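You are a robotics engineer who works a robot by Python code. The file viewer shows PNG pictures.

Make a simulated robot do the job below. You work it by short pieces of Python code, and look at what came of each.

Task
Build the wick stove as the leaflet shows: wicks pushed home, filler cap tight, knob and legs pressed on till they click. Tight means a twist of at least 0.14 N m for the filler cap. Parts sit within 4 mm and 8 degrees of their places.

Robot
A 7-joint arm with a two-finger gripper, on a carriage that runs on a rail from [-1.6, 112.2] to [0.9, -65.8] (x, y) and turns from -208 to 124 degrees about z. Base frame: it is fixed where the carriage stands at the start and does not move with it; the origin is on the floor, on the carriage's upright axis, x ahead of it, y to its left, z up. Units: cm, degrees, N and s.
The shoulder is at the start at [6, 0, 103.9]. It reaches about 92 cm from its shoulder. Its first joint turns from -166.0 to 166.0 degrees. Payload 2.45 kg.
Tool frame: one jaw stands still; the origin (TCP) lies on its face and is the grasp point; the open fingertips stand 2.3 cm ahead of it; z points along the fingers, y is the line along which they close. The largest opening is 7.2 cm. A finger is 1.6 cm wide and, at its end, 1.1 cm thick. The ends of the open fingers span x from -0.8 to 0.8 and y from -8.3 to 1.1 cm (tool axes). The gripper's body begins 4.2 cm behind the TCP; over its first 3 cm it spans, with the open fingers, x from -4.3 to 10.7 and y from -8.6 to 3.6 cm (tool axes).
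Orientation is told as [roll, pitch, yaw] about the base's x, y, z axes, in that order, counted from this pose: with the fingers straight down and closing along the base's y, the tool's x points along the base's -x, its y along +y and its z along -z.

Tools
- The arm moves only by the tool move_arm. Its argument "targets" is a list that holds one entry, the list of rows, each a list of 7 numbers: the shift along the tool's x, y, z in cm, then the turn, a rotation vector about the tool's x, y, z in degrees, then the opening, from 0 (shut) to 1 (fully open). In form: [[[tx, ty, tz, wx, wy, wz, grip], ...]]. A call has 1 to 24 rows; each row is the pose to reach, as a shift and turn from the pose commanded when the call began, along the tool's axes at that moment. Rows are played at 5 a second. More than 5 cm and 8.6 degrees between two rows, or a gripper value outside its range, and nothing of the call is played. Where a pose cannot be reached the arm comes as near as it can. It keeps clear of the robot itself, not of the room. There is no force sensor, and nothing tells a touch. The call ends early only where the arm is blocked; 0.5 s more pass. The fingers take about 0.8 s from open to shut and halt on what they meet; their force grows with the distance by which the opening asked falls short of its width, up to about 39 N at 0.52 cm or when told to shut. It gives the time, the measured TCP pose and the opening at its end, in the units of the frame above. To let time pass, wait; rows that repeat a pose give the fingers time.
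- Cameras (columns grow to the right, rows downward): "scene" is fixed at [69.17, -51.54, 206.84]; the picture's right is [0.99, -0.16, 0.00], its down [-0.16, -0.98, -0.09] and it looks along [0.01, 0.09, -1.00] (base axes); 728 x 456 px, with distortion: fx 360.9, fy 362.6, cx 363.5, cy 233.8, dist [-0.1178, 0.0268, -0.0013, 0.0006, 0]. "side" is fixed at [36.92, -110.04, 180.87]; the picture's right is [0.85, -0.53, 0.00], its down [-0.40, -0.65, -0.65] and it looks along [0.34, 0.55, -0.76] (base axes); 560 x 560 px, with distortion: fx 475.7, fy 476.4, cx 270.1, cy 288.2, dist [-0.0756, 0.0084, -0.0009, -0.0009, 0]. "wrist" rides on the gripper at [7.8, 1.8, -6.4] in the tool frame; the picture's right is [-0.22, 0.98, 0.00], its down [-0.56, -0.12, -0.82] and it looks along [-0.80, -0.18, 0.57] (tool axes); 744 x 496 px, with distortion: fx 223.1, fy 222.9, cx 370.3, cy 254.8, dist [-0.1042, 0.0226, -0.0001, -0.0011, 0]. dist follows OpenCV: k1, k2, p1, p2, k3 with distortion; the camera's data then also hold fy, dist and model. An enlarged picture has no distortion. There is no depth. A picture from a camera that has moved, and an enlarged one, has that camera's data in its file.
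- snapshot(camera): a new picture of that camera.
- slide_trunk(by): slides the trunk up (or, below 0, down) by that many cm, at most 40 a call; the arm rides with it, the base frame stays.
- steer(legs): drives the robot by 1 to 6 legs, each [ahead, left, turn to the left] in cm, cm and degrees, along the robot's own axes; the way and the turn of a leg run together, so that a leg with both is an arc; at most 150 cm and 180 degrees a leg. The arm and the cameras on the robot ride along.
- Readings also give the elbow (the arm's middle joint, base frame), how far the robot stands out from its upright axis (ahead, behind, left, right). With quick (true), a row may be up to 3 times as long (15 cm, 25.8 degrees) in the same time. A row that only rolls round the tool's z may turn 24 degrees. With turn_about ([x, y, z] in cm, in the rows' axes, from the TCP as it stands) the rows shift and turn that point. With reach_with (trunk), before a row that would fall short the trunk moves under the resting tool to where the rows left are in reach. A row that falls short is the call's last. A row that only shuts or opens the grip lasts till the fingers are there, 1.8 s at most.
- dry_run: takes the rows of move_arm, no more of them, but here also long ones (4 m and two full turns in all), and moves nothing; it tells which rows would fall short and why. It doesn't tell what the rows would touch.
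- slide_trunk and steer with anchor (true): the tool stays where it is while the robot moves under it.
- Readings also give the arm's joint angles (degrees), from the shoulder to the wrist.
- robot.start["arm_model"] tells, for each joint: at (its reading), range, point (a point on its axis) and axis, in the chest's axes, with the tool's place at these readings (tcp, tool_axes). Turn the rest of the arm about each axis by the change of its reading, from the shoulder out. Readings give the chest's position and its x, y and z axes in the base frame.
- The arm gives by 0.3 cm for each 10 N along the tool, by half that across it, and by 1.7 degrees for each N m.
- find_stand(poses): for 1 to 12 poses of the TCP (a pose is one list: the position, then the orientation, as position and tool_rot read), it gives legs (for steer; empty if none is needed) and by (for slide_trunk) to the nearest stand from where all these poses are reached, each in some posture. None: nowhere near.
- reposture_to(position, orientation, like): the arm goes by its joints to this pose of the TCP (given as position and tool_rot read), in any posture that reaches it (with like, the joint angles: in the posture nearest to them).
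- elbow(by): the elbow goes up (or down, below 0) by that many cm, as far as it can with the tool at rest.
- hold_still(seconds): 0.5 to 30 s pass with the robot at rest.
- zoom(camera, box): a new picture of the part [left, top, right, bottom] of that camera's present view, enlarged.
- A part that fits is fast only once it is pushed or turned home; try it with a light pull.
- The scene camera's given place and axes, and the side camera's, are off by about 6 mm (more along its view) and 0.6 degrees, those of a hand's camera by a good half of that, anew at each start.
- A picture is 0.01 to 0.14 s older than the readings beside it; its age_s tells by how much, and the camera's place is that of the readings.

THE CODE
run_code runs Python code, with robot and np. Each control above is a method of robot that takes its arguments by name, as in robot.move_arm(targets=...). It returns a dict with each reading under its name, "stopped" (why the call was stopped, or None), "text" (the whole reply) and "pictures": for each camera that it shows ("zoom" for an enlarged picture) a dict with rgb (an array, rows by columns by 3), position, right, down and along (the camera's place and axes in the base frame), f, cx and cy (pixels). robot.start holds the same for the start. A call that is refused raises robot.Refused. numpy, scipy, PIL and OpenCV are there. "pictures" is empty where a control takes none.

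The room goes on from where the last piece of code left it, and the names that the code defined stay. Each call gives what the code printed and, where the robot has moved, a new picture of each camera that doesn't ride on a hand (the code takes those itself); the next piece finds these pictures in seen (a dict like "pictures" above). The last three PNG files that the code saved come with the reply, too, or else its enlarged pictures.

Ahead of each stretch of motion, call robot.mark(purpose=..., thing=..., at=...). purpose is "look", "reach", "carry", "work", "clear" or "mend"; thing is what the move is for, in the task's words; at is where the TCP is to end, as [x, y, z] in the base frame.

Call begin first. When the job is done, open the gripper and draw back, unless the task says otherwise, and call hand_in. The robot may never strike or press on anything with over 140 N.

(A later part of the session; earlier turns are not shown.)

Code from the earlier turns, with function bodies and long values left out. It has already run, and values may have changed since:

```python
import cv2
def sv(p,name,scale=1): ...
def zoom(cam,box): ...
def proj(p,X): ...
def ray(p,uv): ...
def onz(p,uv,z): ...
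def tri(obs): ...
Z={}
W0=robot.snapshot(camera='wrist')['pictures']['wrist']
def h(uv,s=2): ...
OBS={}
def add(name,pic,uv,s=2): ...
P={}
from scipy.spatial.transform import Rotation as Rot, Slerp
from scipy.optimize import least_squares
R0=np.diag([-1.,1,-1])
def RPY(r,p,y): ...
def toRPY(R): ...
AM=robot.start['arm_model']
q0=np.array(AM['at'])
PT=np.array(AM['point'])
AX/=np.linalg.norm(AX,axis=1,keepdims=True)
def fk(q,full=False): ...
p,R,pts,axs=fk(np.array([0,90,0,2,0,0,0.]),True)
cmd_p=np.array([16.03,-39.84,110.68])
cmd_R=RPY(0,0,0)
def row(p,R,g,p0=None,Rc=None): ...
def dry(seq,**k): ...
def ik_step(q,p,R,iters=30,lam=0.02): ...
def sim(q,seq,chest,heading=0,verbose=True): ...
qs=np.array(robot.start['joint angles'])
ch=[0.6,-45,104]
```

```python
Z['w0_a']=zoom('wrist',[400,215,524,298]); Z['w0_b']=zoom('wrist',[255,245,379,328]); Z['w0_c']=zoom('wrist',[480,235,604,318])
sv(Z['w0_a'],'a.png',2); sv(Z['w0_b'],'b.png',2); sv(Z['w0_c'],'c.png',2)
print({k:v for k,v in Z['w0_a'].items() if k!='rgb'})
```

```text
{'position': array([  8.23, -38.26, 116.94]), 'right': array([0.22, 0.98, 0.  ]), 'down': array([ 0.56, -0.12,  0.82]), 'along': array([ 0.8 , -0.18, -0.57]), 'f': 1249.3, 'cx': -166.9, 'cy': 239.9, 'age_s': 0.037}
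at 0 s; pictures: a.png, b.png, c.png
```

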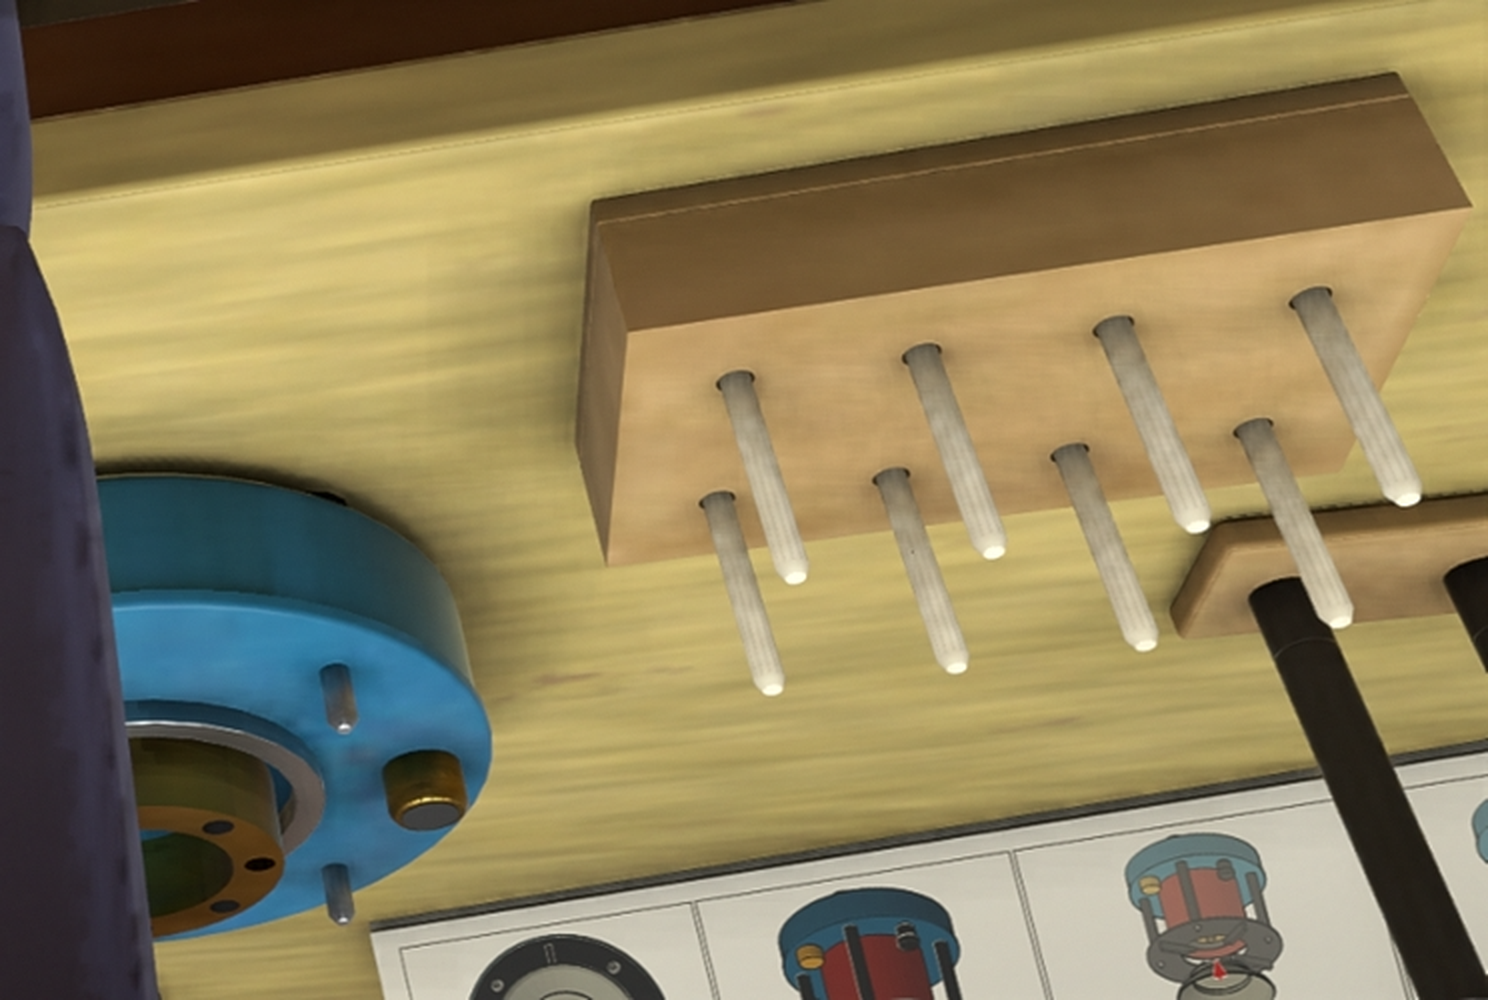

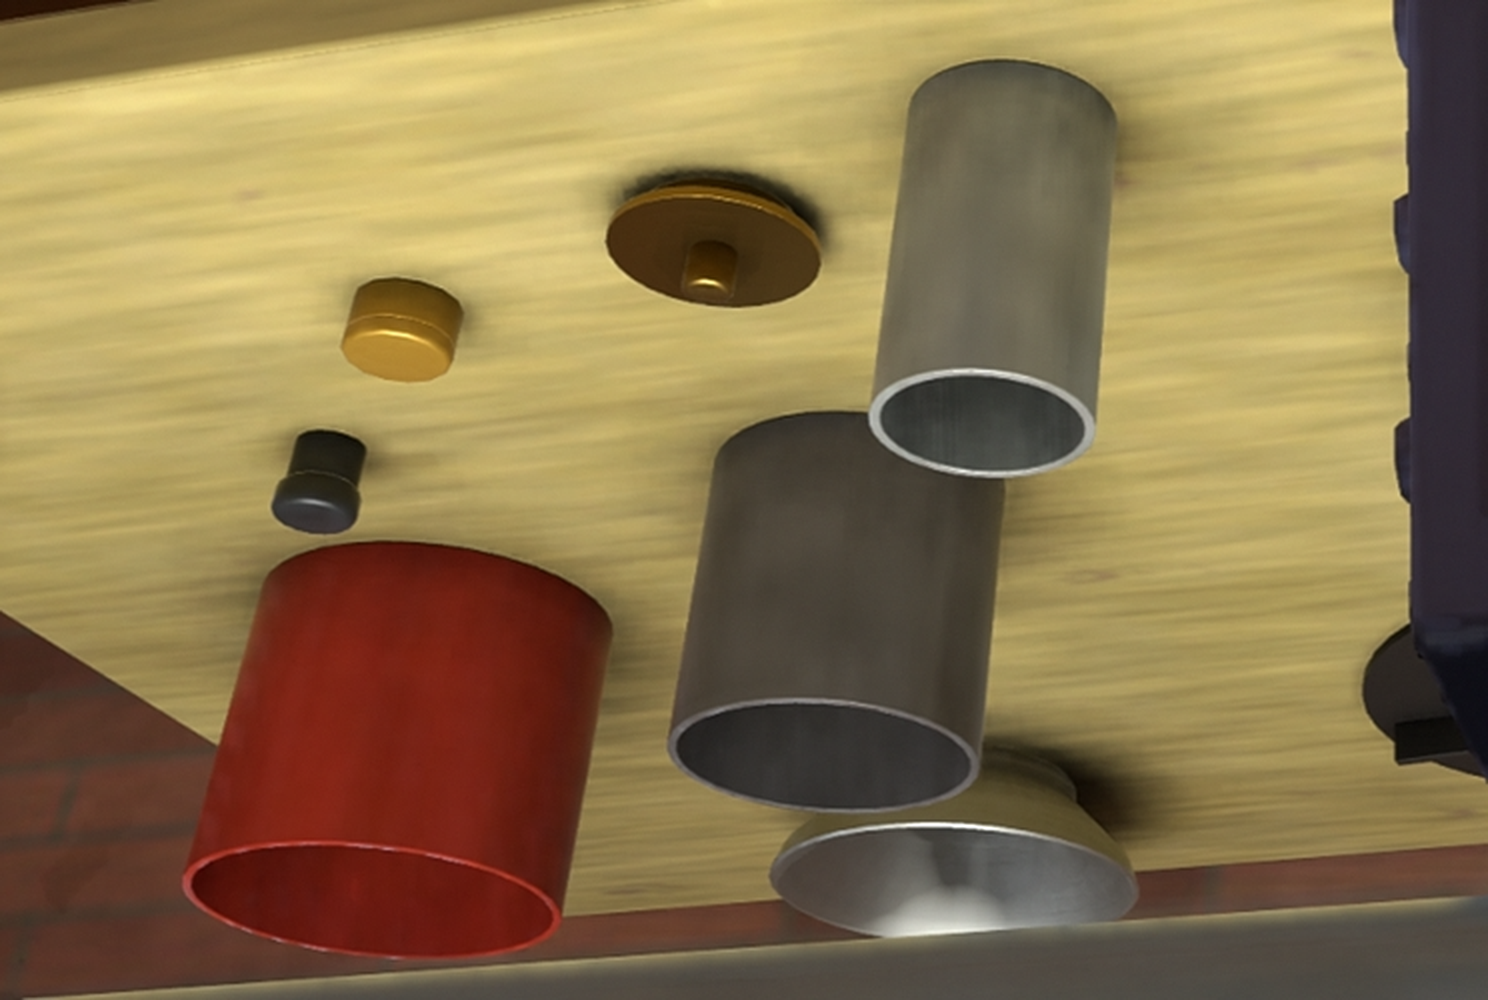

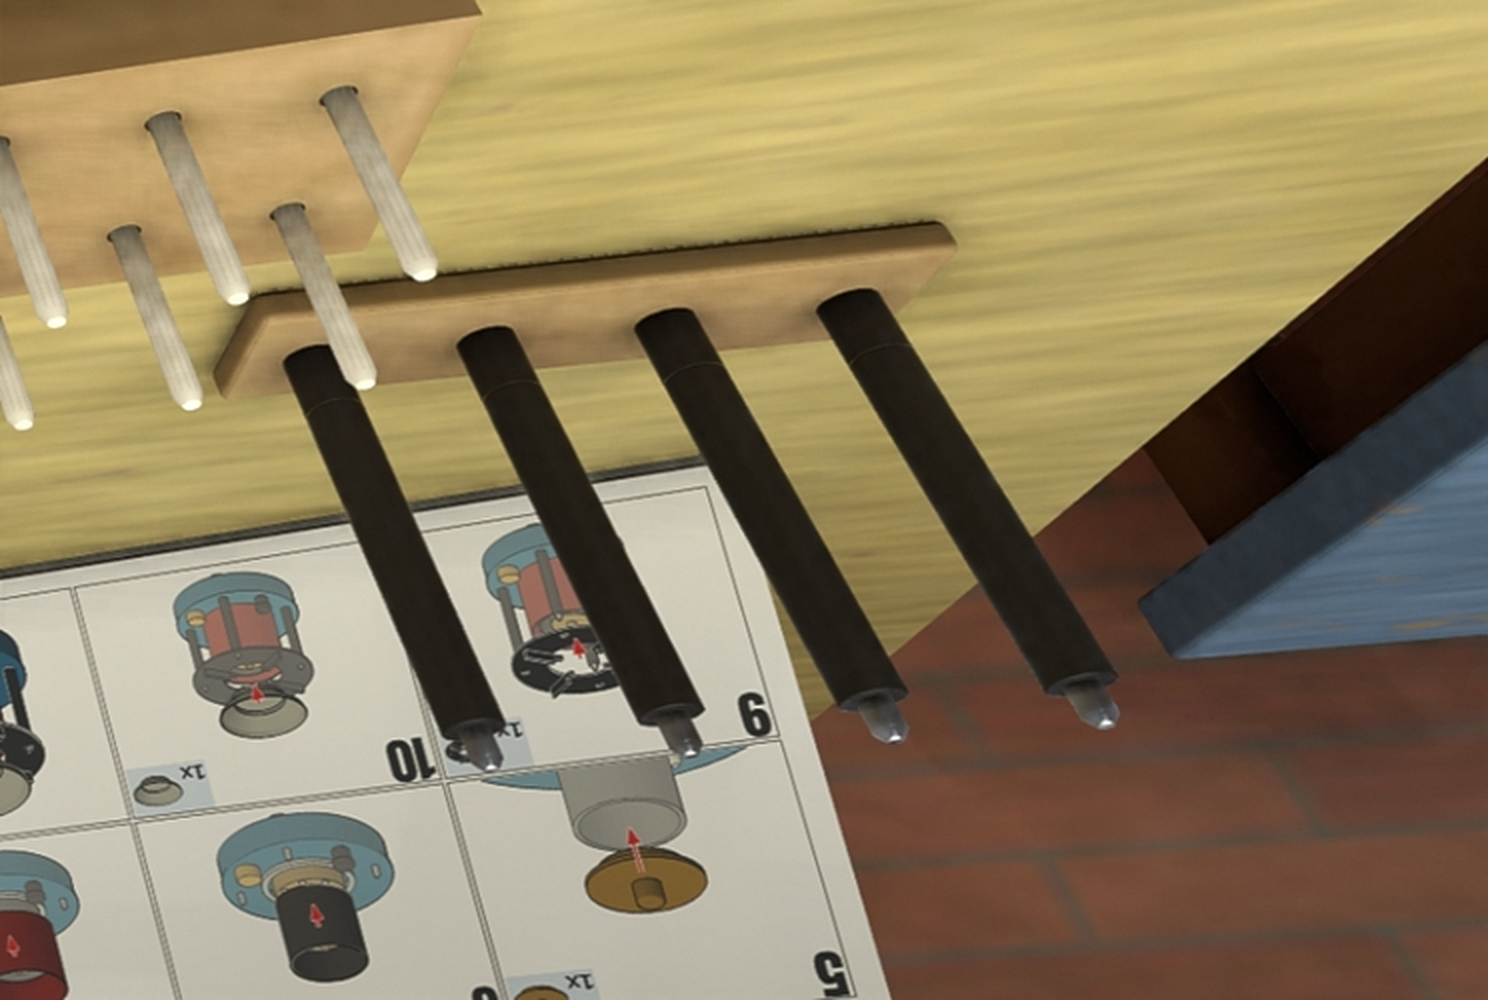

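```python
for i,b in zip([3,2,1,0,7,6,5,4],[(795,577),(993,551),(1196,526),(1407,499),(772,689),(957,667),(1145,645),(1339,622)]): add(f'wick{i}',Z['w0_a'],b)
for n,b in [('blk3',(628,331)),('blk0',(1472,206)),('blk2',(608,565)),('blk1',(1342,468)),('blk3b',(593,201)),('hole7',(218,827)),('hole0',(260,864)),('hole1',(226,906)),('neck',(429,816)),('stud0',(345,729)),('stud1',(343,920))]: add(n,Z['w0_a'],b)
for i,b in zip([3,2,1,0],[(491,766),(690,752),(896,738),(1106,723)]): add(f'leg{i}',Z['w0_c'],b)
for n,b in [('tube1',(982,423)),('tube2',(824,755)),('tube3',(372,900)),('cap',(398,358)),('knob',(314,514)),('sprd',(714,249))]: add(n,Z['w0_b'],b)
SC=robot.start['pictures']['scene']; SD=robot.start['pictures']['side']
def camid(p):
    if np.allclose(p['position'],SC['position']): return 'scene'
    if np.allclose(p['position'],SD['position']): return 'side'
    return 'wrist'
def viewid(p): return tuple(np.round(np.r_[p['position'],p['along']],4))
DEL={'scene':np.zeros(6),'side':np.zeros(6),'wrist':np.zeros(6)}; VD={}
def camR(p):
    M=np.stack([p['right'],p['down'],p['along']],1); u,s,vt=np.linalg.svd(M); return u@vt
def fix(p,d=None,v=None):
    c=camid(p); d=DEL[c] if d is None else d
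    if v is None and c=='wrist': v=VD.get(viewid(p))
    if v is not None: d=d+v
    M=p.get('_M'); 
    if M is None: M=p['_M']=camR(p)
    M2=M@Rot.from_rotvec(np.radians(d[3:])).as_matrix()
    o=dict(p); o['position']=p['position']+M@d[:3]; o['right'],o['down'],o['along']=M2.T
    return o
GROUPS=[[f'hole{i}' for i in range(8)],[f'wick{i}' for i in range(8)],[f'stud{i}' for i in range(4)],[f'leg{i}' for i in range(4)],[f'gh{i}' for i in range(4)],['blk0','blk1','blk2','blk3'],['blk2b','blk3b']]
EXTRA=[]
def BA(verbose=True,sp=0.05,sr=0.08):
    names=[n for n in OBS if len(OBS[n])>=2]
    for n in names:
        if n not in P: P[n]=tri([(fix(p),uv) for p,uv in OBS[n]])[0]
    views=sorted({viewid(p) for n in names for p,_ in OBS[n] if camid(p)=='wrist'})
    pics={}
    for i,n in enumerate(names):
        for p,uv in OBS[n]: pics.setdefault(id(p),[p,[],[]]); pics[id(p)][1].append(i); pics[id(p)][2].append(uv)
    info={k:(camid(v[0]),views.index(viewid(v[0])) if camid(v[0])=='wrist' else None) for k,v in pics.items()}
    x0=np.r_[DEL['scene'],DEL['side'],DEL['wrist'],np.concatenate([VD.get(v,np.zeros(6)) for v in views]),np.concatenate([P[n] for n in names])]
    nv=len(views)
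    def unpack(x): return dict(scene=x[:6],side=x[6:12],wrist=x[12:18]),x[18:18+6*nv].reshape(-1,6),x[18+6*nv:].reshape(-1,3)
    def res(x,rep=False):
        D,V,X=unpack(x); out=[]
        for k,(p,idx,uv) in pics.items():
            c,vi=info[k]; q=fix(p,D[c],V[vi] if vi is not None else np.zeros(6))
            e=proj(q,X[idx])-np.array(uv)
            dist=np.linalg.norm(X[idx]-q['position'],axis=1)
            sig=np.hypot(0.6,0.012*p['f']/dist)[:,None]
            out.append((e/sig).ravel())
            if rep:
                for i,ee,s in zip(idx,e,sig):
                    if np.linalg.norm(ee)>2.5*s[0]: print('  big',c,vi,names[i],ee)
        out+= [D['scene']/[.4,.4,.7,.4,.4,.4],D['side']/[.4,.4,.7,.4,.4,.4],D['wrist']/[.22,.22,.35,.25,.25,.25],(V/[sp,sp,sp,sr,sr,sr]).ravel()]
        for g in GROUPS:
            z=np.array([X[names.index(n),2] for n in g if n in names]); out.append((z-z.mean())/0.015)
        for f in EXTRA: out.append(f(D,V,dict(zip(names,X))))
        return np.concatenate(out)
    s=least_squares(res,x0,loss='soft_l1',f_scale=1.5,max_nfev=30)
    D,V,X=unpack(s.x); DEL.update(D); VD.update(dict(zip(views,V))); P.update(dict(zip(names,X)))
    if verbose:
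        res(s.x,True); print('rms',np.sqrt(np.mean(s.fun**2))); print(DEL); print(V)
    cov=np.linalg.inv(s.jac.T@s.jac); sd=np.sqrt(np.diag(cov))
    return dict(zip(names,sd[18+6*nv:].reshape(-1,3))),sd[:18]
SDV,sdc=BA()
for n in P: print(n,P[n],SDV[n])
```

```text
big wrist 0 wick7 [ 0.18 -1.66]
  big wrist 0 blk2 [ 0.63 -2.61]
  big wrist 0 blk3 [ 1.17 -1.37]
  big side None blk0 [-0.7  -1.57]
  big side None blk2 [0.45 1.77]
  big scene None blk3 [2.46 0.47]
  big scene None blk3b [1.64 0.62]
  big scene None leg0 [-1.82 -0.9 ]
  big scene None leg3 [-0.27 -1.88]
  big side None gh0 [ 0.29 -2.17]
  big scene None gh1 [-1.49  0.6 ]
  big side None tube3 [ 0.19 -1.94]
  big side None pan [ 0.01 -5.29]
  big side None panb [-0.17 -5.35]
rms 1.2675598316600198
{'scene': array([-0.06, -0.15, -0.28, -0.03, -0.09, -0.56]), 'side': array([-1.22, -0.12, -0.12, -0.07,  0.65,  0.39]), 'wrist': array([ 0.65, -0.37,  0.35, -0.22, -0.33, -0.47])}
[[ 0.03 -0.01  0.02 -0.03 -0.05 -0.07]]
hole0 [ 74.28 -35.54  85.25] [0.46 0.43 0.48]
hole1 [ 76.83 -36.57  85.25] [0.47 0.43 0.48]
hole2 [ 77.88 -39.13  85.25] [0.47 0.43 0.48]
hole3 [ 76.82 -41.67  85.25] [0.46 0.42 0.48]
hole4 [ 74.27 -42.72  85.25] [0.45 0.41 0.48]
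hole5 [ 71.72 -41.66  85.25] [0.44 0.41 0.48]
hole6 [ 70.68 -39.12  85.25] [0.44 0.42 0.48]
hole7 [ 71.73 -36.58  85.25] [0.45 0.42 0.48]
neck [ 74.33 -30.75  84.19] [0.46 0.44 0.49]
stud0 [ 68.3  -33.12  84.45] [0.44 0.43 0.48]
stud1 [ 80.3  -33.14  84.46] [0.49 0.44 0.48]
stud2 [ 80.28 -45.11  84.46] [0.48 0.42 0.48]
stud3 [ 68.26 -45.11  84.46] [0.43 0.4  0.48]
spindle [ 82.61 -39.23  84.71] [0.49 0.43 0.49]
wick0 [ 58.32 -11.83  86.76] [0.44 0.49 0.47]
wick1 [ 58.45 -15.84  86.77] [0.43 0.47 0.47]
wick2 [ 58.62 -19.82  86.77] [0.43 0.46 0.47]
wick3 [ 58.77 -23.82  86.78] [0.42 0.44 0.47]
wick4 [ 63.31 -11.66  86.76] [0.46 0.49 0.47]
wick5 [ 63.46 -15.65  86.77] [0.45 0.48 0.47]
wick6 [ 63.62 -19.63  86.77] [0.44 0.46 0.47]
wick7 [ 63.75 -23.64  86.78] [0.44 0.45 0.47]
blk0 [55.8  -9.46 81.27] [0.45 0.5  0.5 ]
blk1 [65.75 -9.08 81.28] [0.48 0.51 0.5 ]
blk2 [ 66.37 -26.02  81.31] [0.45 0.45 0.5 ]
blk3 [ 56.47 -26.38  81.3 ] [0.42 0.44 0.5 ]
blk2b [ 66.36 -26.02  77.54] [0.45 0.46 0.51]
blk3b [ 56.45 -26.45  77.53] [0.42 0.45 0.51]
leg0 [76.5   8.59 92.07] [0.54 0.59 0.46]
leg1 [76.45  3.6  92.07] [0.52 0.56 0.46]
leg2 [76.43 -1.4  92.08] [0.51 0.54 0.46]
leg3 [76.39 -6.39 92.08] [0.5  0.51 0.46]
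gh0 [ 94.68 -43.98  78.78] [0.55 0.46 0.53]
gh1 [106.56 -42.69  78.76] [0.61 0.49 0.53]
gh2 [107.9  -54.54  78.74] [0.61 0.47 0.53]
gh3 [ 96.   -55.85  78.76] [0.55 0.45 0.53]
tube1 [ 60.79 -59.62  86.93] [0.41 0.39 0.47]
spr [ 63.59 -69.13  80.49] [0.43 0.4  0.51]
sprd [ 63.58 -69.19  79.15] [0.43 0.4  0.51]
cap [ 65.87 -79.92  80.08] [0.45 0.41 0.51]
knob [ 73.21 -86.8   80.9 ] [0.49 0.43 0.51]
tube2 [ 79.1  -71.3   87.63] [0.48 0.41 0.48]
tube3 [ 85.66 -90.08  88.9 ] [0.53 0.45 0.49]
pan [105.3  -77.36  83.26] [0.63 0.49 0.86]
panb [105.2  -77.25  80.02] [0.63 0.49 0.91]
at 0 s; pictures: none, as the robot has not moved
```

```python
Rs=RPY(*robot.start['tool_rot']); ps=np.array(robot.start['position'])
print(Rs.T@(W0['position']-ps), Rs.T@camR(W0))
# nominal mount: camera looks at a point on the tool axis
CAMP=Rs.T@(W0['position']-ps); CAMR=Rs.T@camR(W0)
def toolpose(p):
    R=camR(p)@CAMR.T; return p['position']-R@CAMP,R
def draw(p,segs=(),pts=(),s=2,color=(255,0,0),im=None,r=3):
    if im is None: im=cv2.resize(np.ascontiguousarray(p['rgb']),None,fx=s,fy=s,interpolation=cv2.INTER_CUBIC)
    for sg in segs:
        uv=proj(p,sg)*s+(s-1)/2
        cv2.polylines(im,[np.round(uv*16).astype(np.int32)],False,color,1,cv2.LINE_AA,4)
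    for X in pts:
        uv=proj(p,X)[0]*s+(s-1)/2
        cv2.circle(im,tuple(int(v) for v in np.round(uv*16)),r*16,color,1,cv2.LINE_AA,4)
    return im
def fingers(p,w):
    t,R=toolpose(p); S=[]
    for y in (0,-w):
        S.append(np.array([[.8,y,-2.3],[.8,y,2.3],[-.8,y,2.3],[-.8,y,-2.3],[.8,y,-2.3]])@R.T+t)
    return S
p=Z['wrist_f']; im=draw(p,fingers(p,7.2)); im=draw(fix(p),fingers(p,7.2),color=(0,255,0),im=im); sv(im,'a.png')
Z['f_fix']=zoom('wrist',[325,180,449,263]); Z['f_mov']=zoom('wrist',[170,205,294,288]); Z['f_mov2']=zoom('wrist',[160,255,284,338]); Z['f_fix2']=zoom('wrist',[325,245,449,328])
sv(np.vstack([Z['f_fix']['rgb'],Z['f_fix2']['rgb']]),'b.png',1.5); sv(np.vstack([Z['f_mov']['rgb'],Z['f_mov2']['rgb']]),'c.png',1.5)
```

```text
[ 7.71  1.56 -6.3 ] [[-0.22 -0.56 -0.8 ]
 [ 0.98 -0.12 -0.18]
 [ 0.   -0.82  0.57]]
at 0 s; pictures: a.png, b.png, c.png
```

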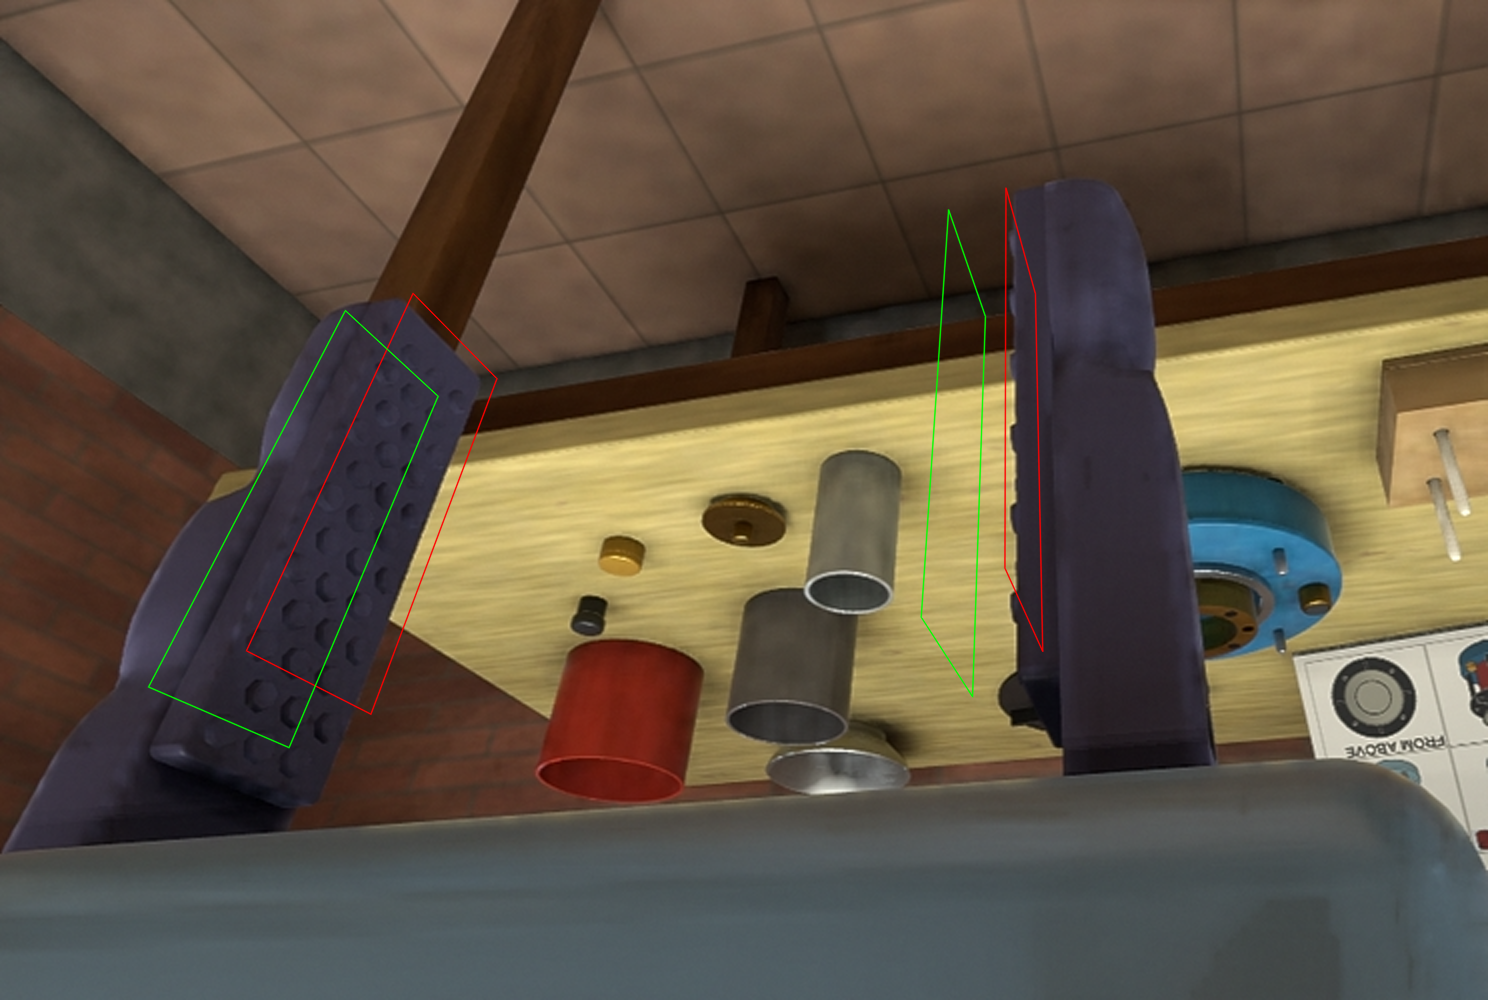

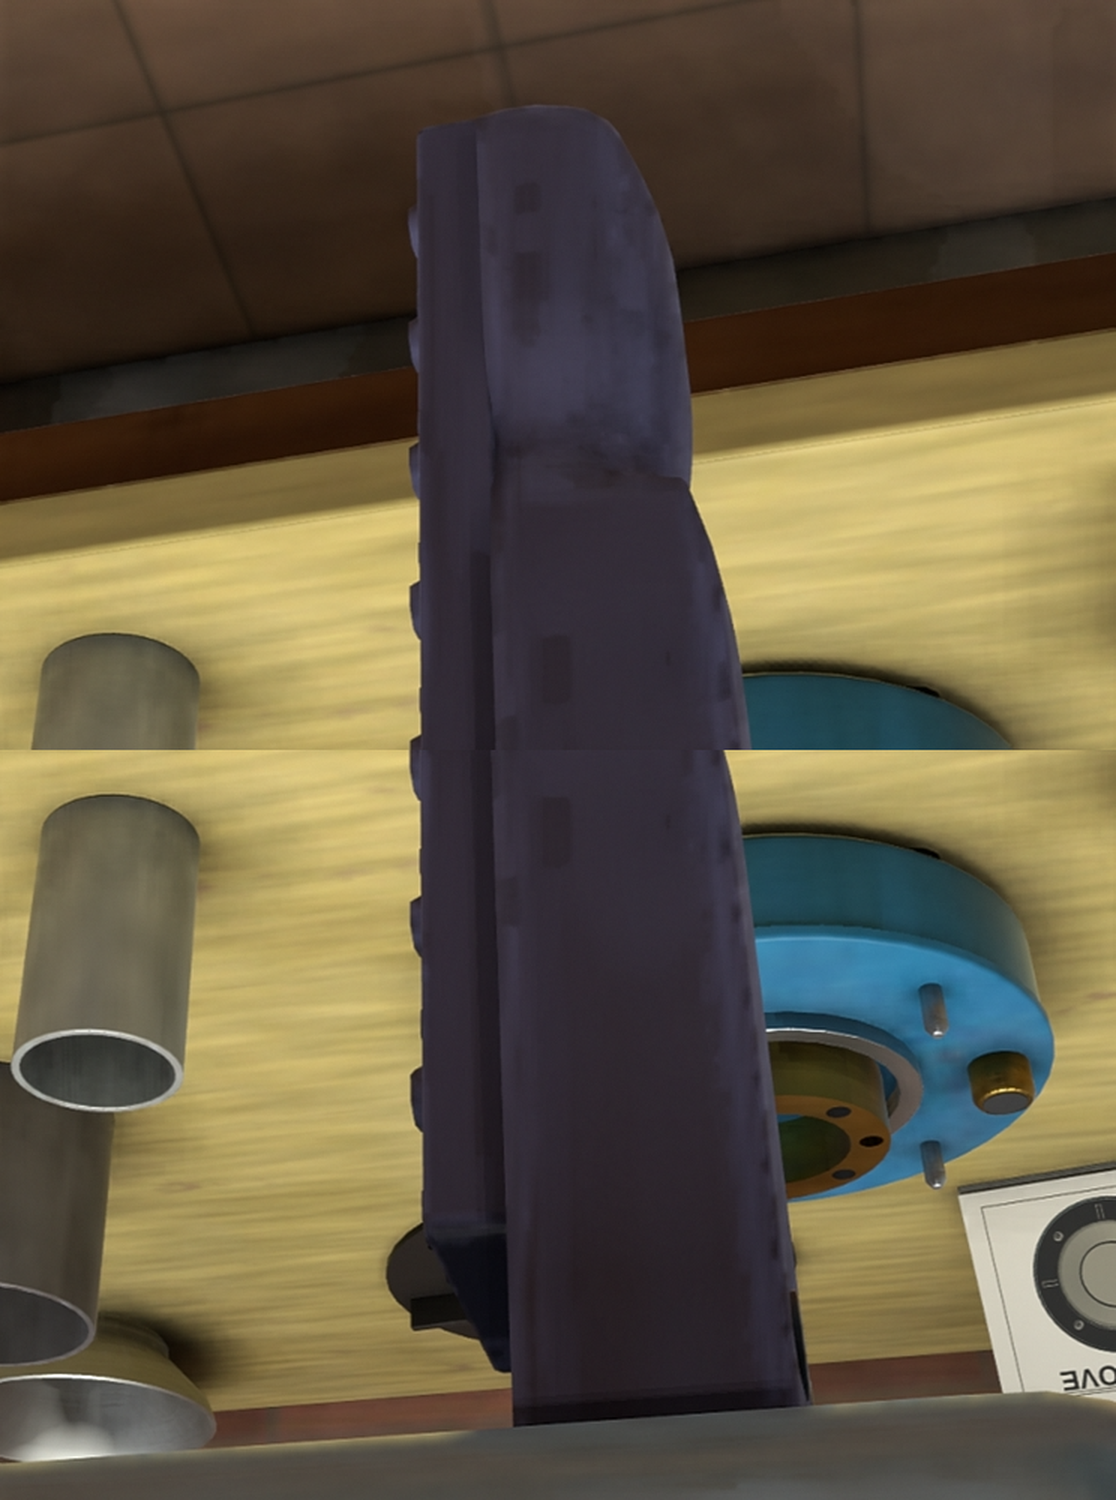

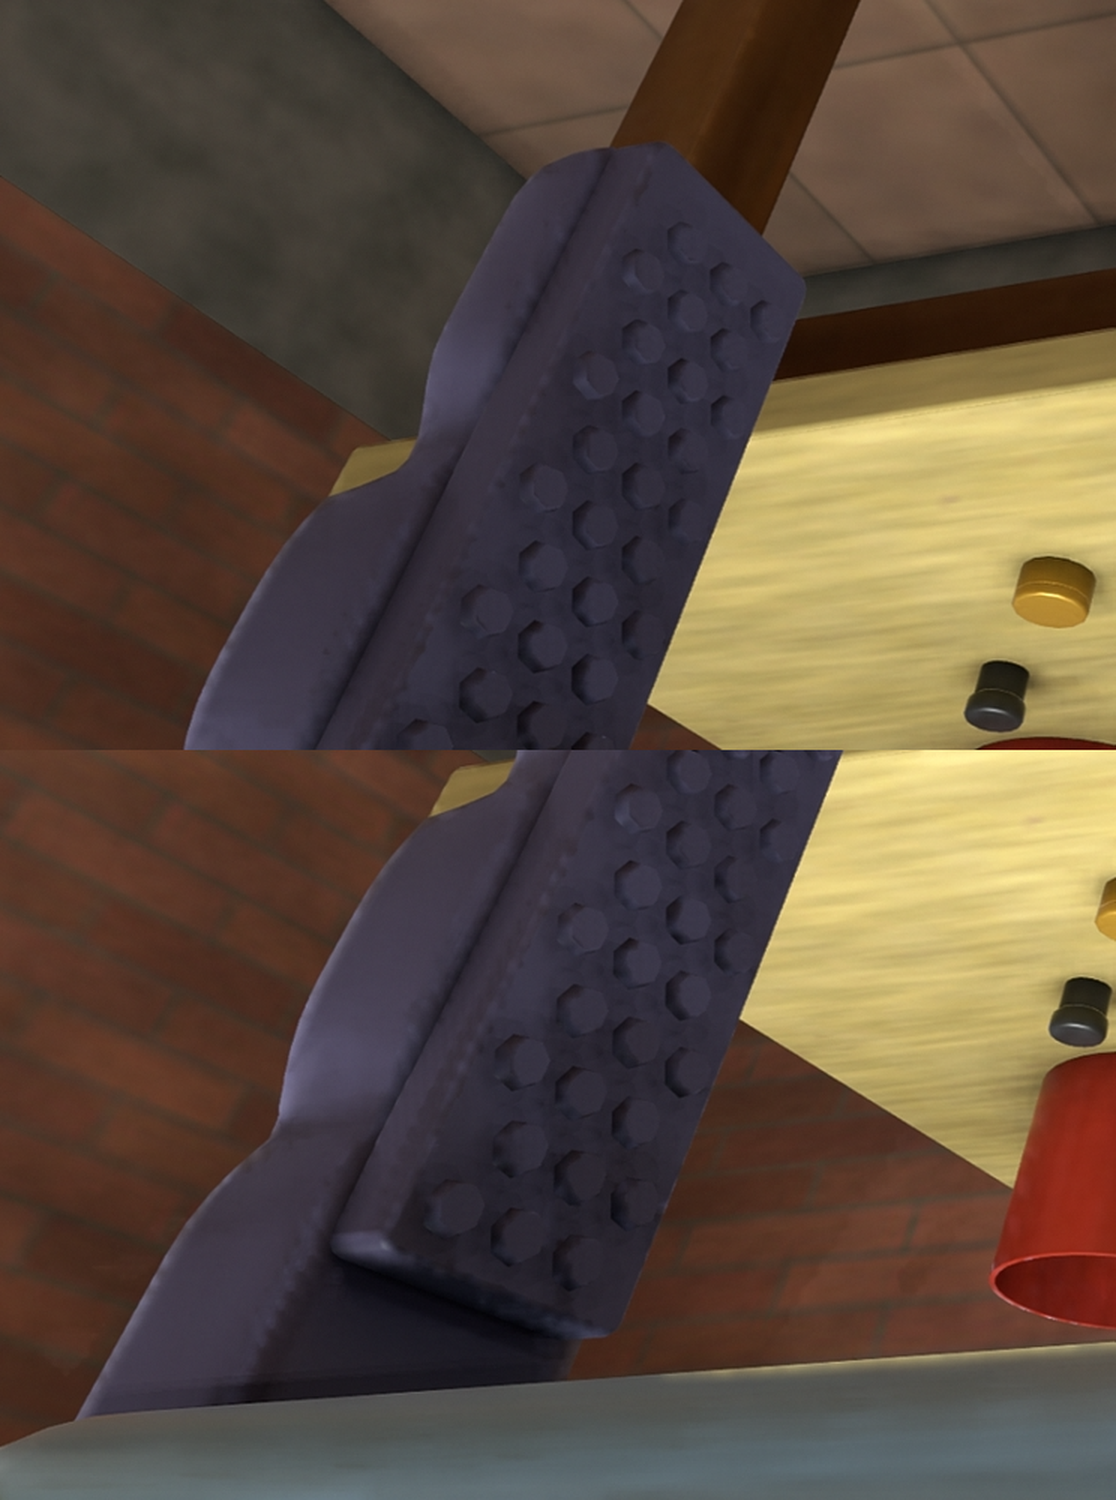

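```python
FING=[(np.array([.75,.07,2.3]),h((1017,188))),(np.array([.75,-7.27,2.3]),h((400,299))),(np.array([-.75,-7.27,2.3]),h((481,379)))]
def fingres(D,V,X):
    p=Z['wrist_f']; t,R=toolpose(p); q=fix(p,D['wrist'],np.zeros(6))
    return np.concatenate([(proj(q,R@F+t)[0]-uv)/2.0 for F,uv in FING])
EXTRA[:]=[fingres]
for n in ['pan','panb']: OBS.pop(n)
cmd_g=1.0; LOG=[]; LAST=robot.start
def TR(yaw,tilt=0): return RPY(0,tilt,yaw)   # tilt>0: camera on the upper side
def plan(wps,acc=2.2):
    # wps: list of dict(p,R,g,v,b); units per row
    Ps=[cmd_p]; Rr=[cmd_R]; G=[cmd_g]; V=[]; B=[0]
    for w in wps:
        Ps.append(np.array(w.get('p',Ps[-1]),float)); Rr.append(w.get('R',Rr[-1])); G.append(w.get('g',G[-1])); V.append(w.get('v',4.6)); B.append(w.get('b',0))
    n=len(wps); rv=[Rot.from_matrix(Rr[i+1]@Rr[i].T).as_rotvec() for i in range(n)]
    L=[max(np.linalg.norm(Ps[i+1]-Ps[i]),np.degrees(np.linalg.norm(rv[i]))*4.6/8.0,1e-3) for i in range(n)]
    S=np.r_[0,np.cumsum(L)]; ss=np.linspace(0,S[-1],1500)
    def frac(i):  # progress of segment i with rounded corners
        a,b=S[i],S[i+1]
        ba=min(B[i],L[i],L[i-1]) if i>0 else 0; bb=min(B[i+1],L[i],L[i+1]) if i<n-1 else 0
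        def ramp(x,w): return np.maximum(x,0) if w<1e-6 else np.where(x<-w,0,np.where(x>w,x,(x+w)**2/(4*w)))
        return (ramp(ss-a,ba)-ramp(ss-b,bb))/L[i]
    F=np.array([frac(i) for i in range(n)]).T
    pos=Ps[0]+F@np.diff(np.array(Ps),axis=0); g=G[0]+F@np.diff(G)
    vmax=np.array([V[min(np.searchsorted(S,s,'right')-1,n-1)] for s in ss]); ds=ss[1]
    v=vmax.copy(); v[0]=min(v[0],1.2); v[-1]=min(v[-1],0.8)
    for i in range(1,len(v)): v[i]=min(v[i],np.sqrt(v[i-1]**2+2*acc*ds))
    for i in range(len(v)-2,-1,-1): v[i]=min(v[i],np.sqrt(v[i+1]**2+2*acc*ds))
    T=np.r_[0,np.cumsum(ds*2/(v[1:]+v[:-1]))]; N=max(1,int(np.ceil(T[-1]-1e-6)))
    out=[]
    for t in np.linspace(0,T[-1],N+1)[1:]:
        k=min(np.searchsorted(T,t-1e-9),len(T)-1); R=Rr[0]
        for i in range(n): R=Rot.from_rotvec(rv[i]*F[k,i]).as_matrix()@R
        out.append((pos[k],R,float(np.clip(g[k],0,1))))
    out[-1]=(Ps[-1],Rr[-1],G[-1])
    return out
def report(r):
    global LAST; LAST=r
    e=np.array(r['position'])-cmd_p; er=np.degrees(Rot.from_matrix(RPY(*r['tool_rot'])@cmd_R.T).as_rotvec())
    LOG.append((r['time_s'],cmd_p.copy(),cmd_R.copy(),e,er,r['gripper_width']))
    print(f"t={r['time_s']} cmd={cmd_p} err={e} rot_err={er} w={r['gripper_width']} q={np.round(r['joint angles'])} stop={r['stopped']}")
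def play(seq,**k):
    global cmd_p,cmd_R,cmd_g
    for i in range(0,len(seq),24):
        part=seq[i:i+24]; r=robot.move_arm(targets=[[row(*s) for s in part]],**k)
        cmd_p,cmd_R,cmd_g=np.array(part[-1][0],float),part[-1][1],part[-1][2]; report(r)
        if r['stopped'] or 'short' in r['text']:
            print(r['text']); raise RuntimeError('stopped')
    return r
def go(*wps,**k): return play(plan(list(wps)),**k)
def check(*wps):
    seq=plan(list(wps)); idx=np.unique(np.round(np.linspace(0,len(seq)-1,min(24,len(seq)))).astype(int))
    print(len(seq),'rows;',robot.dry_run(targets=[[row(*seq[i]) for i in idx]])['text'])
def grip(g): return play([(cmd_p,cmd_R,g)])
def mark(purpose,thing,at): robot.mark(purpose=purpose,thing=thing,at=[float(a) for a in at])
robot.mark(purpose='reach',thing='wick',at=[58.8,-23.8,87.5])
r=robot.steer(legs=[[0.65,-46,0]]); print(r['text'])
```

```text
time_s: 3.0
position: [16.78, -85.31, 110.63]
tool_rot: [0.0, 0.0, 0.2]
gripper_width: 7.18
joint angles: [47.8, 13.1, -33.1, 111.3, -10.3, 68.0, -103.3]
elbow: [13.32, -55.95, 142.59]
trunk travel left (down, up): [-52.2, 6.8]
robot x, y, heading: [0.42, -45.09, 0.3]
stands out: [21.9, 22.8, 178.9, 48.5]
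chest position: [0.68, -45.58, 103.93]
chest axes: [[1.0, 0.0031, 0.0001], [-0.0031, 1.0, 0.0001], [-0.0001, -0.0001, 1.0]]
at 3 s; pictures: scene, side
```

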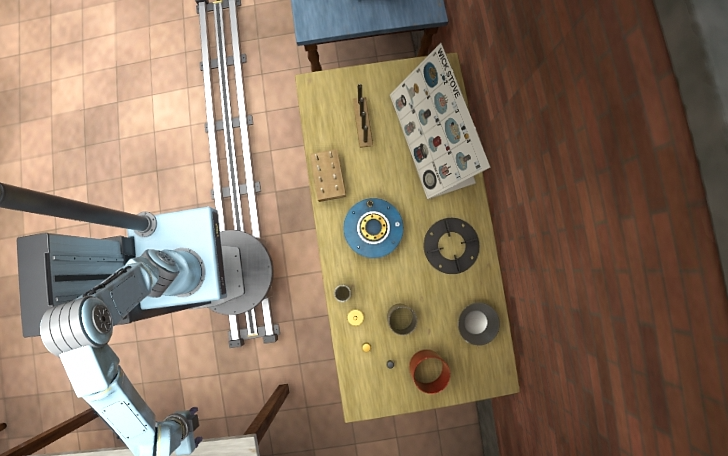

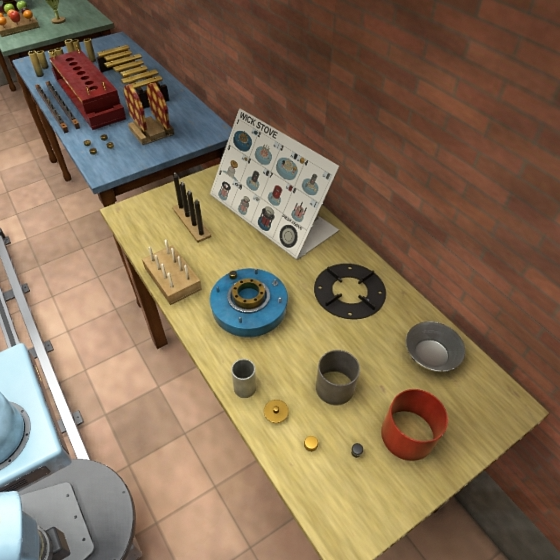

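```python
cmd_p=np.array([16.80,-85.38,110.65]); cmd_R=RPY(0,0,0.18); LAST=r
def snap(c='wrist'): return robot.snapshot(camera=c)['pictures'][c]
def zoomat(cam,X,half=None,base=None):
    base=base or (snap() if cam=='wrist' else SC if cam=='scene' else SD)
    uv=proj(fix(base),np.atleast_2d(X)); c=(uv.min(0)+uv.max(0))/2; H,W=base['rgb'].shape[:2]
    ext=(uv.max(0)-uv.min(0))/2+6
    k=max(1/6,2*ext[0]/W,2*ext[1]/H) if half is None else half
    w,hh=W*k/2,H*k/2
    c=np.clip(c,[w,hh],[W-w,H-hh])
    return zoom(cam,[c[0]-w,c[1]-hh,c[0]+w,c[1]+hh])
W1=snap(); t,R=toolpose(W1); print(t,toRPY(R),r['position'],r['tool_rot'])
Z['w1_a']=zoomat('wrist',[P['tube1'],P['cap'],P['knob'],P['tube3'],P['pan']],base=W1); sv(Z['w1_a'],'a.png',2)
wp=dict(p=[47,-50,102],R=TR(65,8),g=0.6)
check(wp)
go(wp)
W2=snap(); t,R=toolpose(W2); print(t,toRPY(R),LAST['position'],LAST['tool_rot']); sv(W2,'b.png',2)
```

```text
[ 16.77 -85.25 110.61] [0.09 0.16 0.21] [16.78, -85.31, 110.63] [0.0, 0.0, 0.2]
12 rows; every row is in reach
t=5.8 cmd=[ 47. -50. 102.] err=[-0.2   0.09  0.07] rot_err=[-0.22 -0.01  0.01] w=4.25 q=[  2.  19.  -1. 119. -24.  54. -75.] stop=None
[ 46.68 -50.09 101.9 ] [-0.15  8.43 64.8 ] [46.8, -49.91, 102.07] [-0.1, 8.2, 65.0]
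at 6 s; pictures: scene, side, a.png, b.png
```

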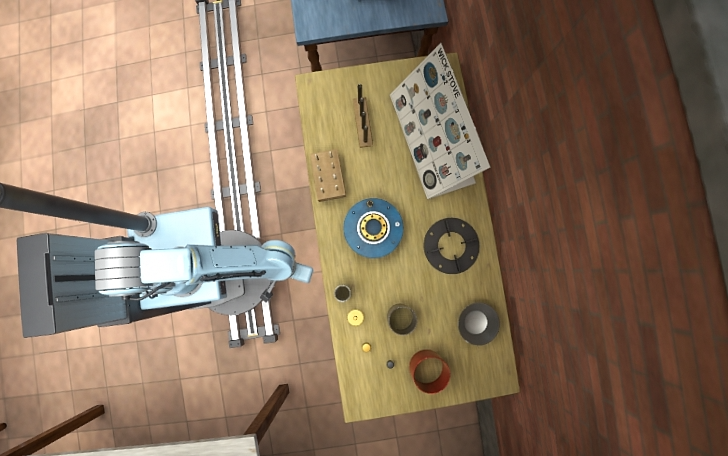

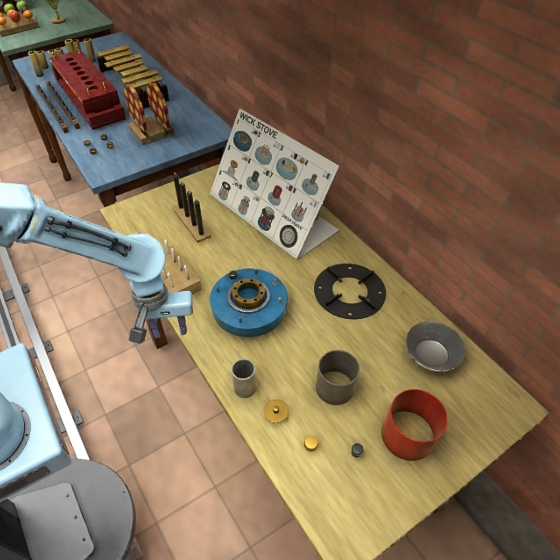

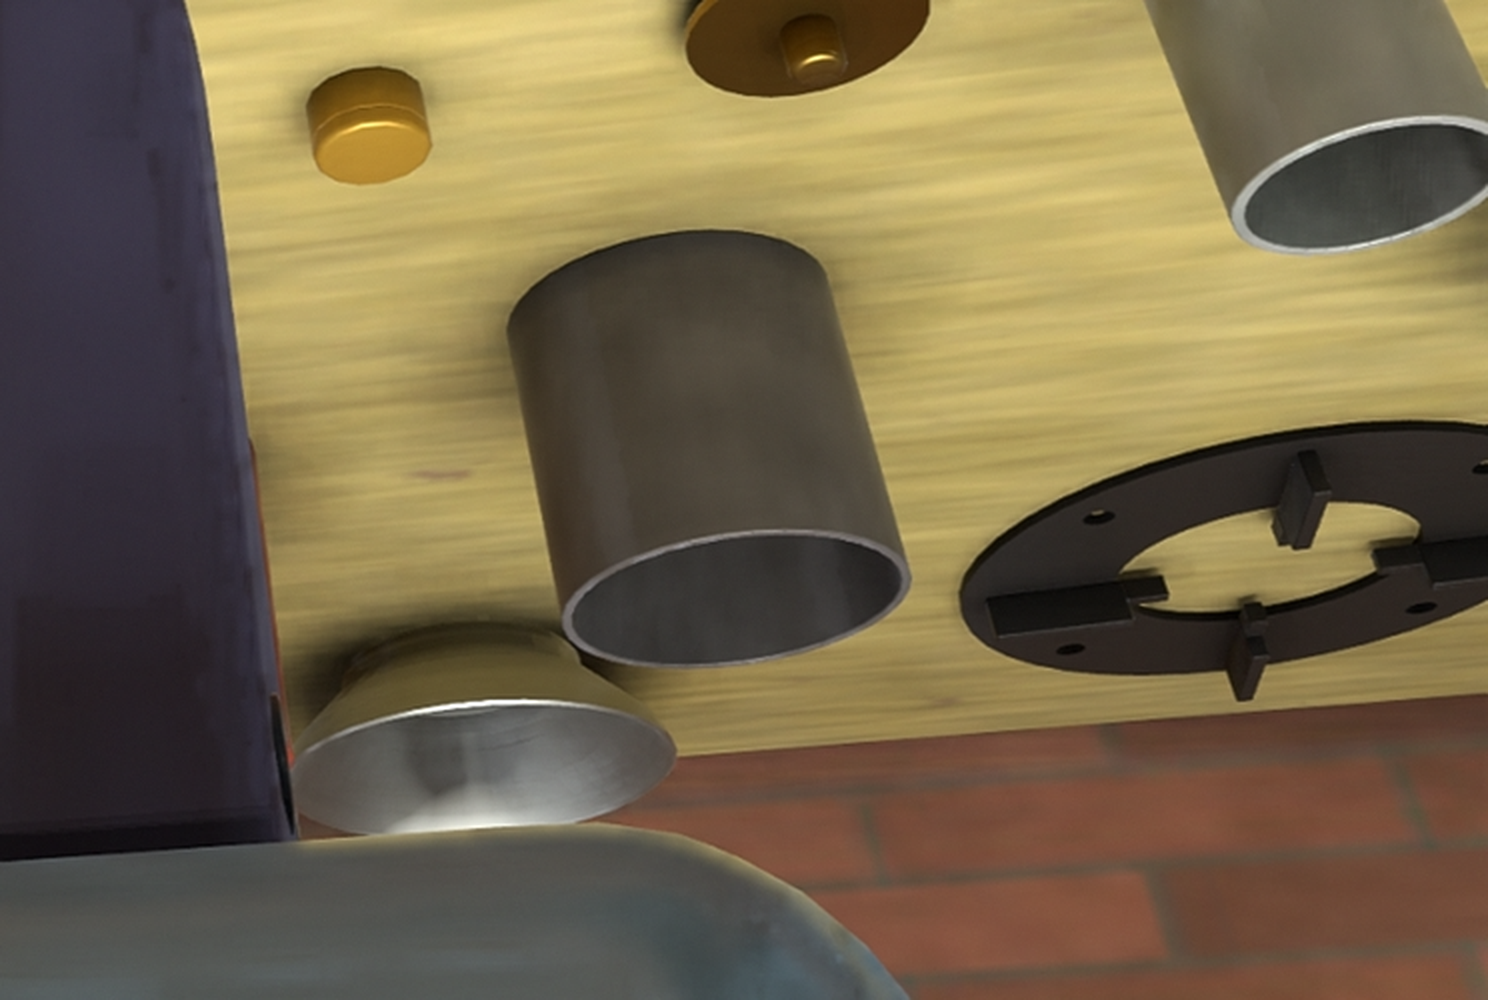

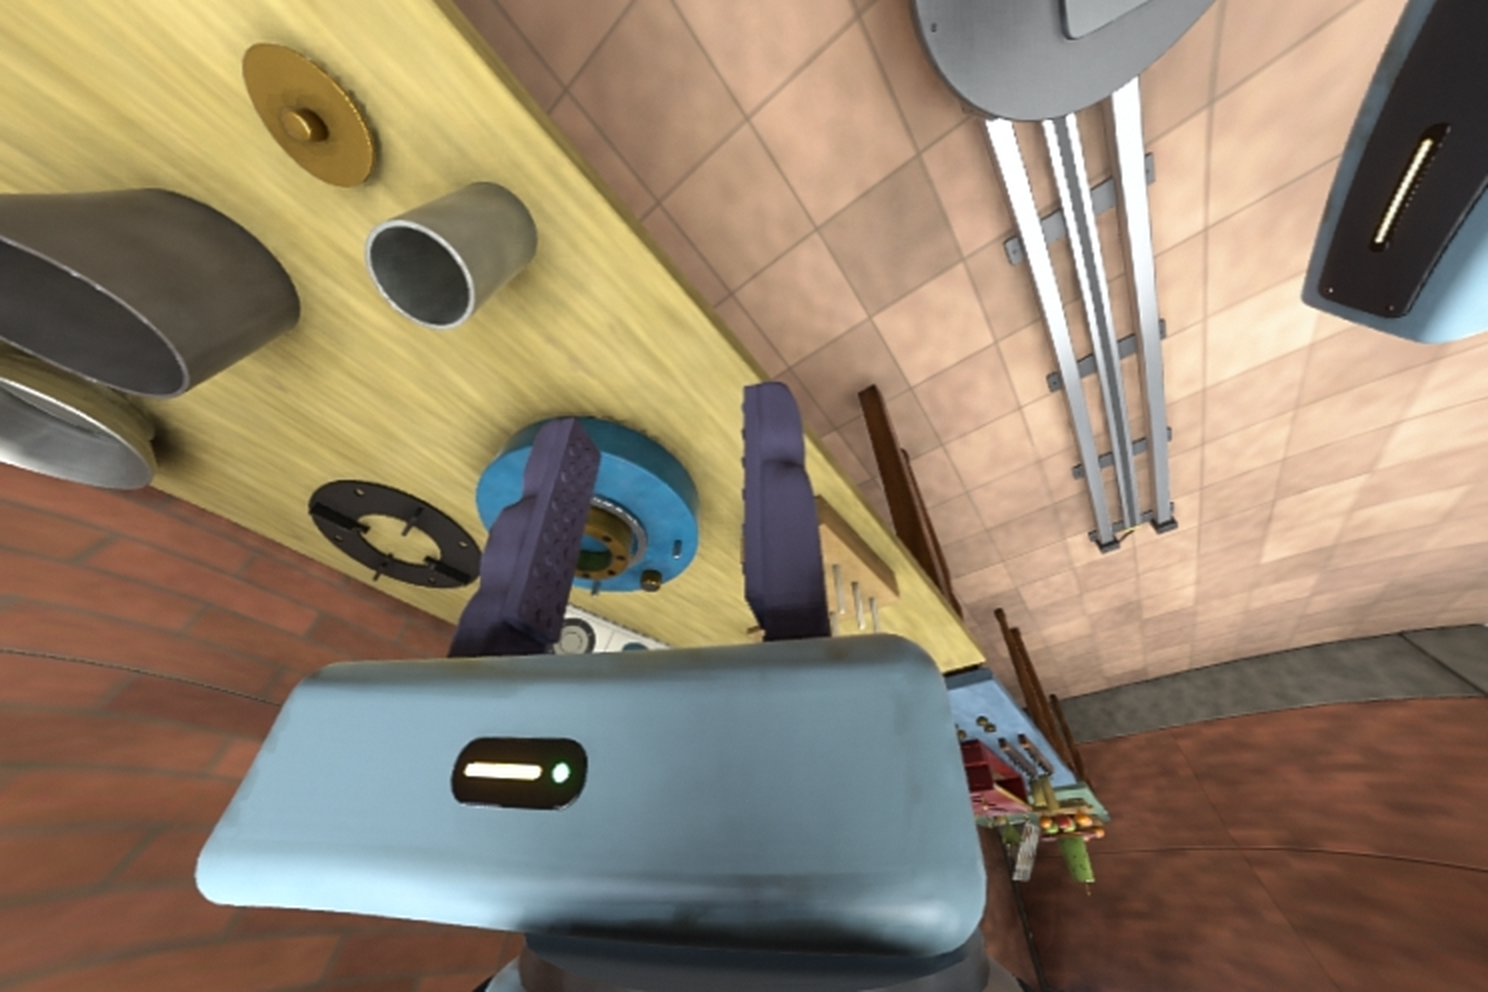

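```python
Z['w2_a']=zoom('wrist',[255,225,379,308]); Z['w2_b']=zoom('wrist',[135,222,259,305]); Z['w2_c']=zoom('wrist',[100,15,330,168]); Z['w2_d']=zoom('wrist',[380,245,504,328])
sv(Z['w2_a'],'a.png',2); sv(Z['w2_b'],'b.png',2); sv(Z['w2_c'],'c.png',2)
VIEWS={}  # viewid -> dict
def regview(W,r,cp=None,cR=None):
    VIEWS[viewid(W)]=dict(W=W,rp=np.array(r['position']),rR=RPY(*r['tool_rot']),cp=cp,cR=cR,w=r['gripper_width'])
regview(W0,robot.start); regview(W1,dict(position=[16.78,-85.31,110.63],tool_rot=[0,0,0.2],gripper_width=7.18)); regview(W2,LAST,cmd_p.copy(),cmd_R.copy())
for v in VIEWS.values(): print(v['rR'].T@(v['W']['position']-v['rp']),(v['rR'].T@camR(v['W']))[:,2].round(4)*100)
```

```text
[ 7.71  1.56 -6.3 ] [-80.19 -17.81  57.03]
[ 7.7   1.61 -6.31] [-80.03 -17.71  57.29]
[ 7.86  1.62 -6.13] [-79.9  -18.1   57.35]
at 6 s; pictures: a.png, b.png, c.png
```

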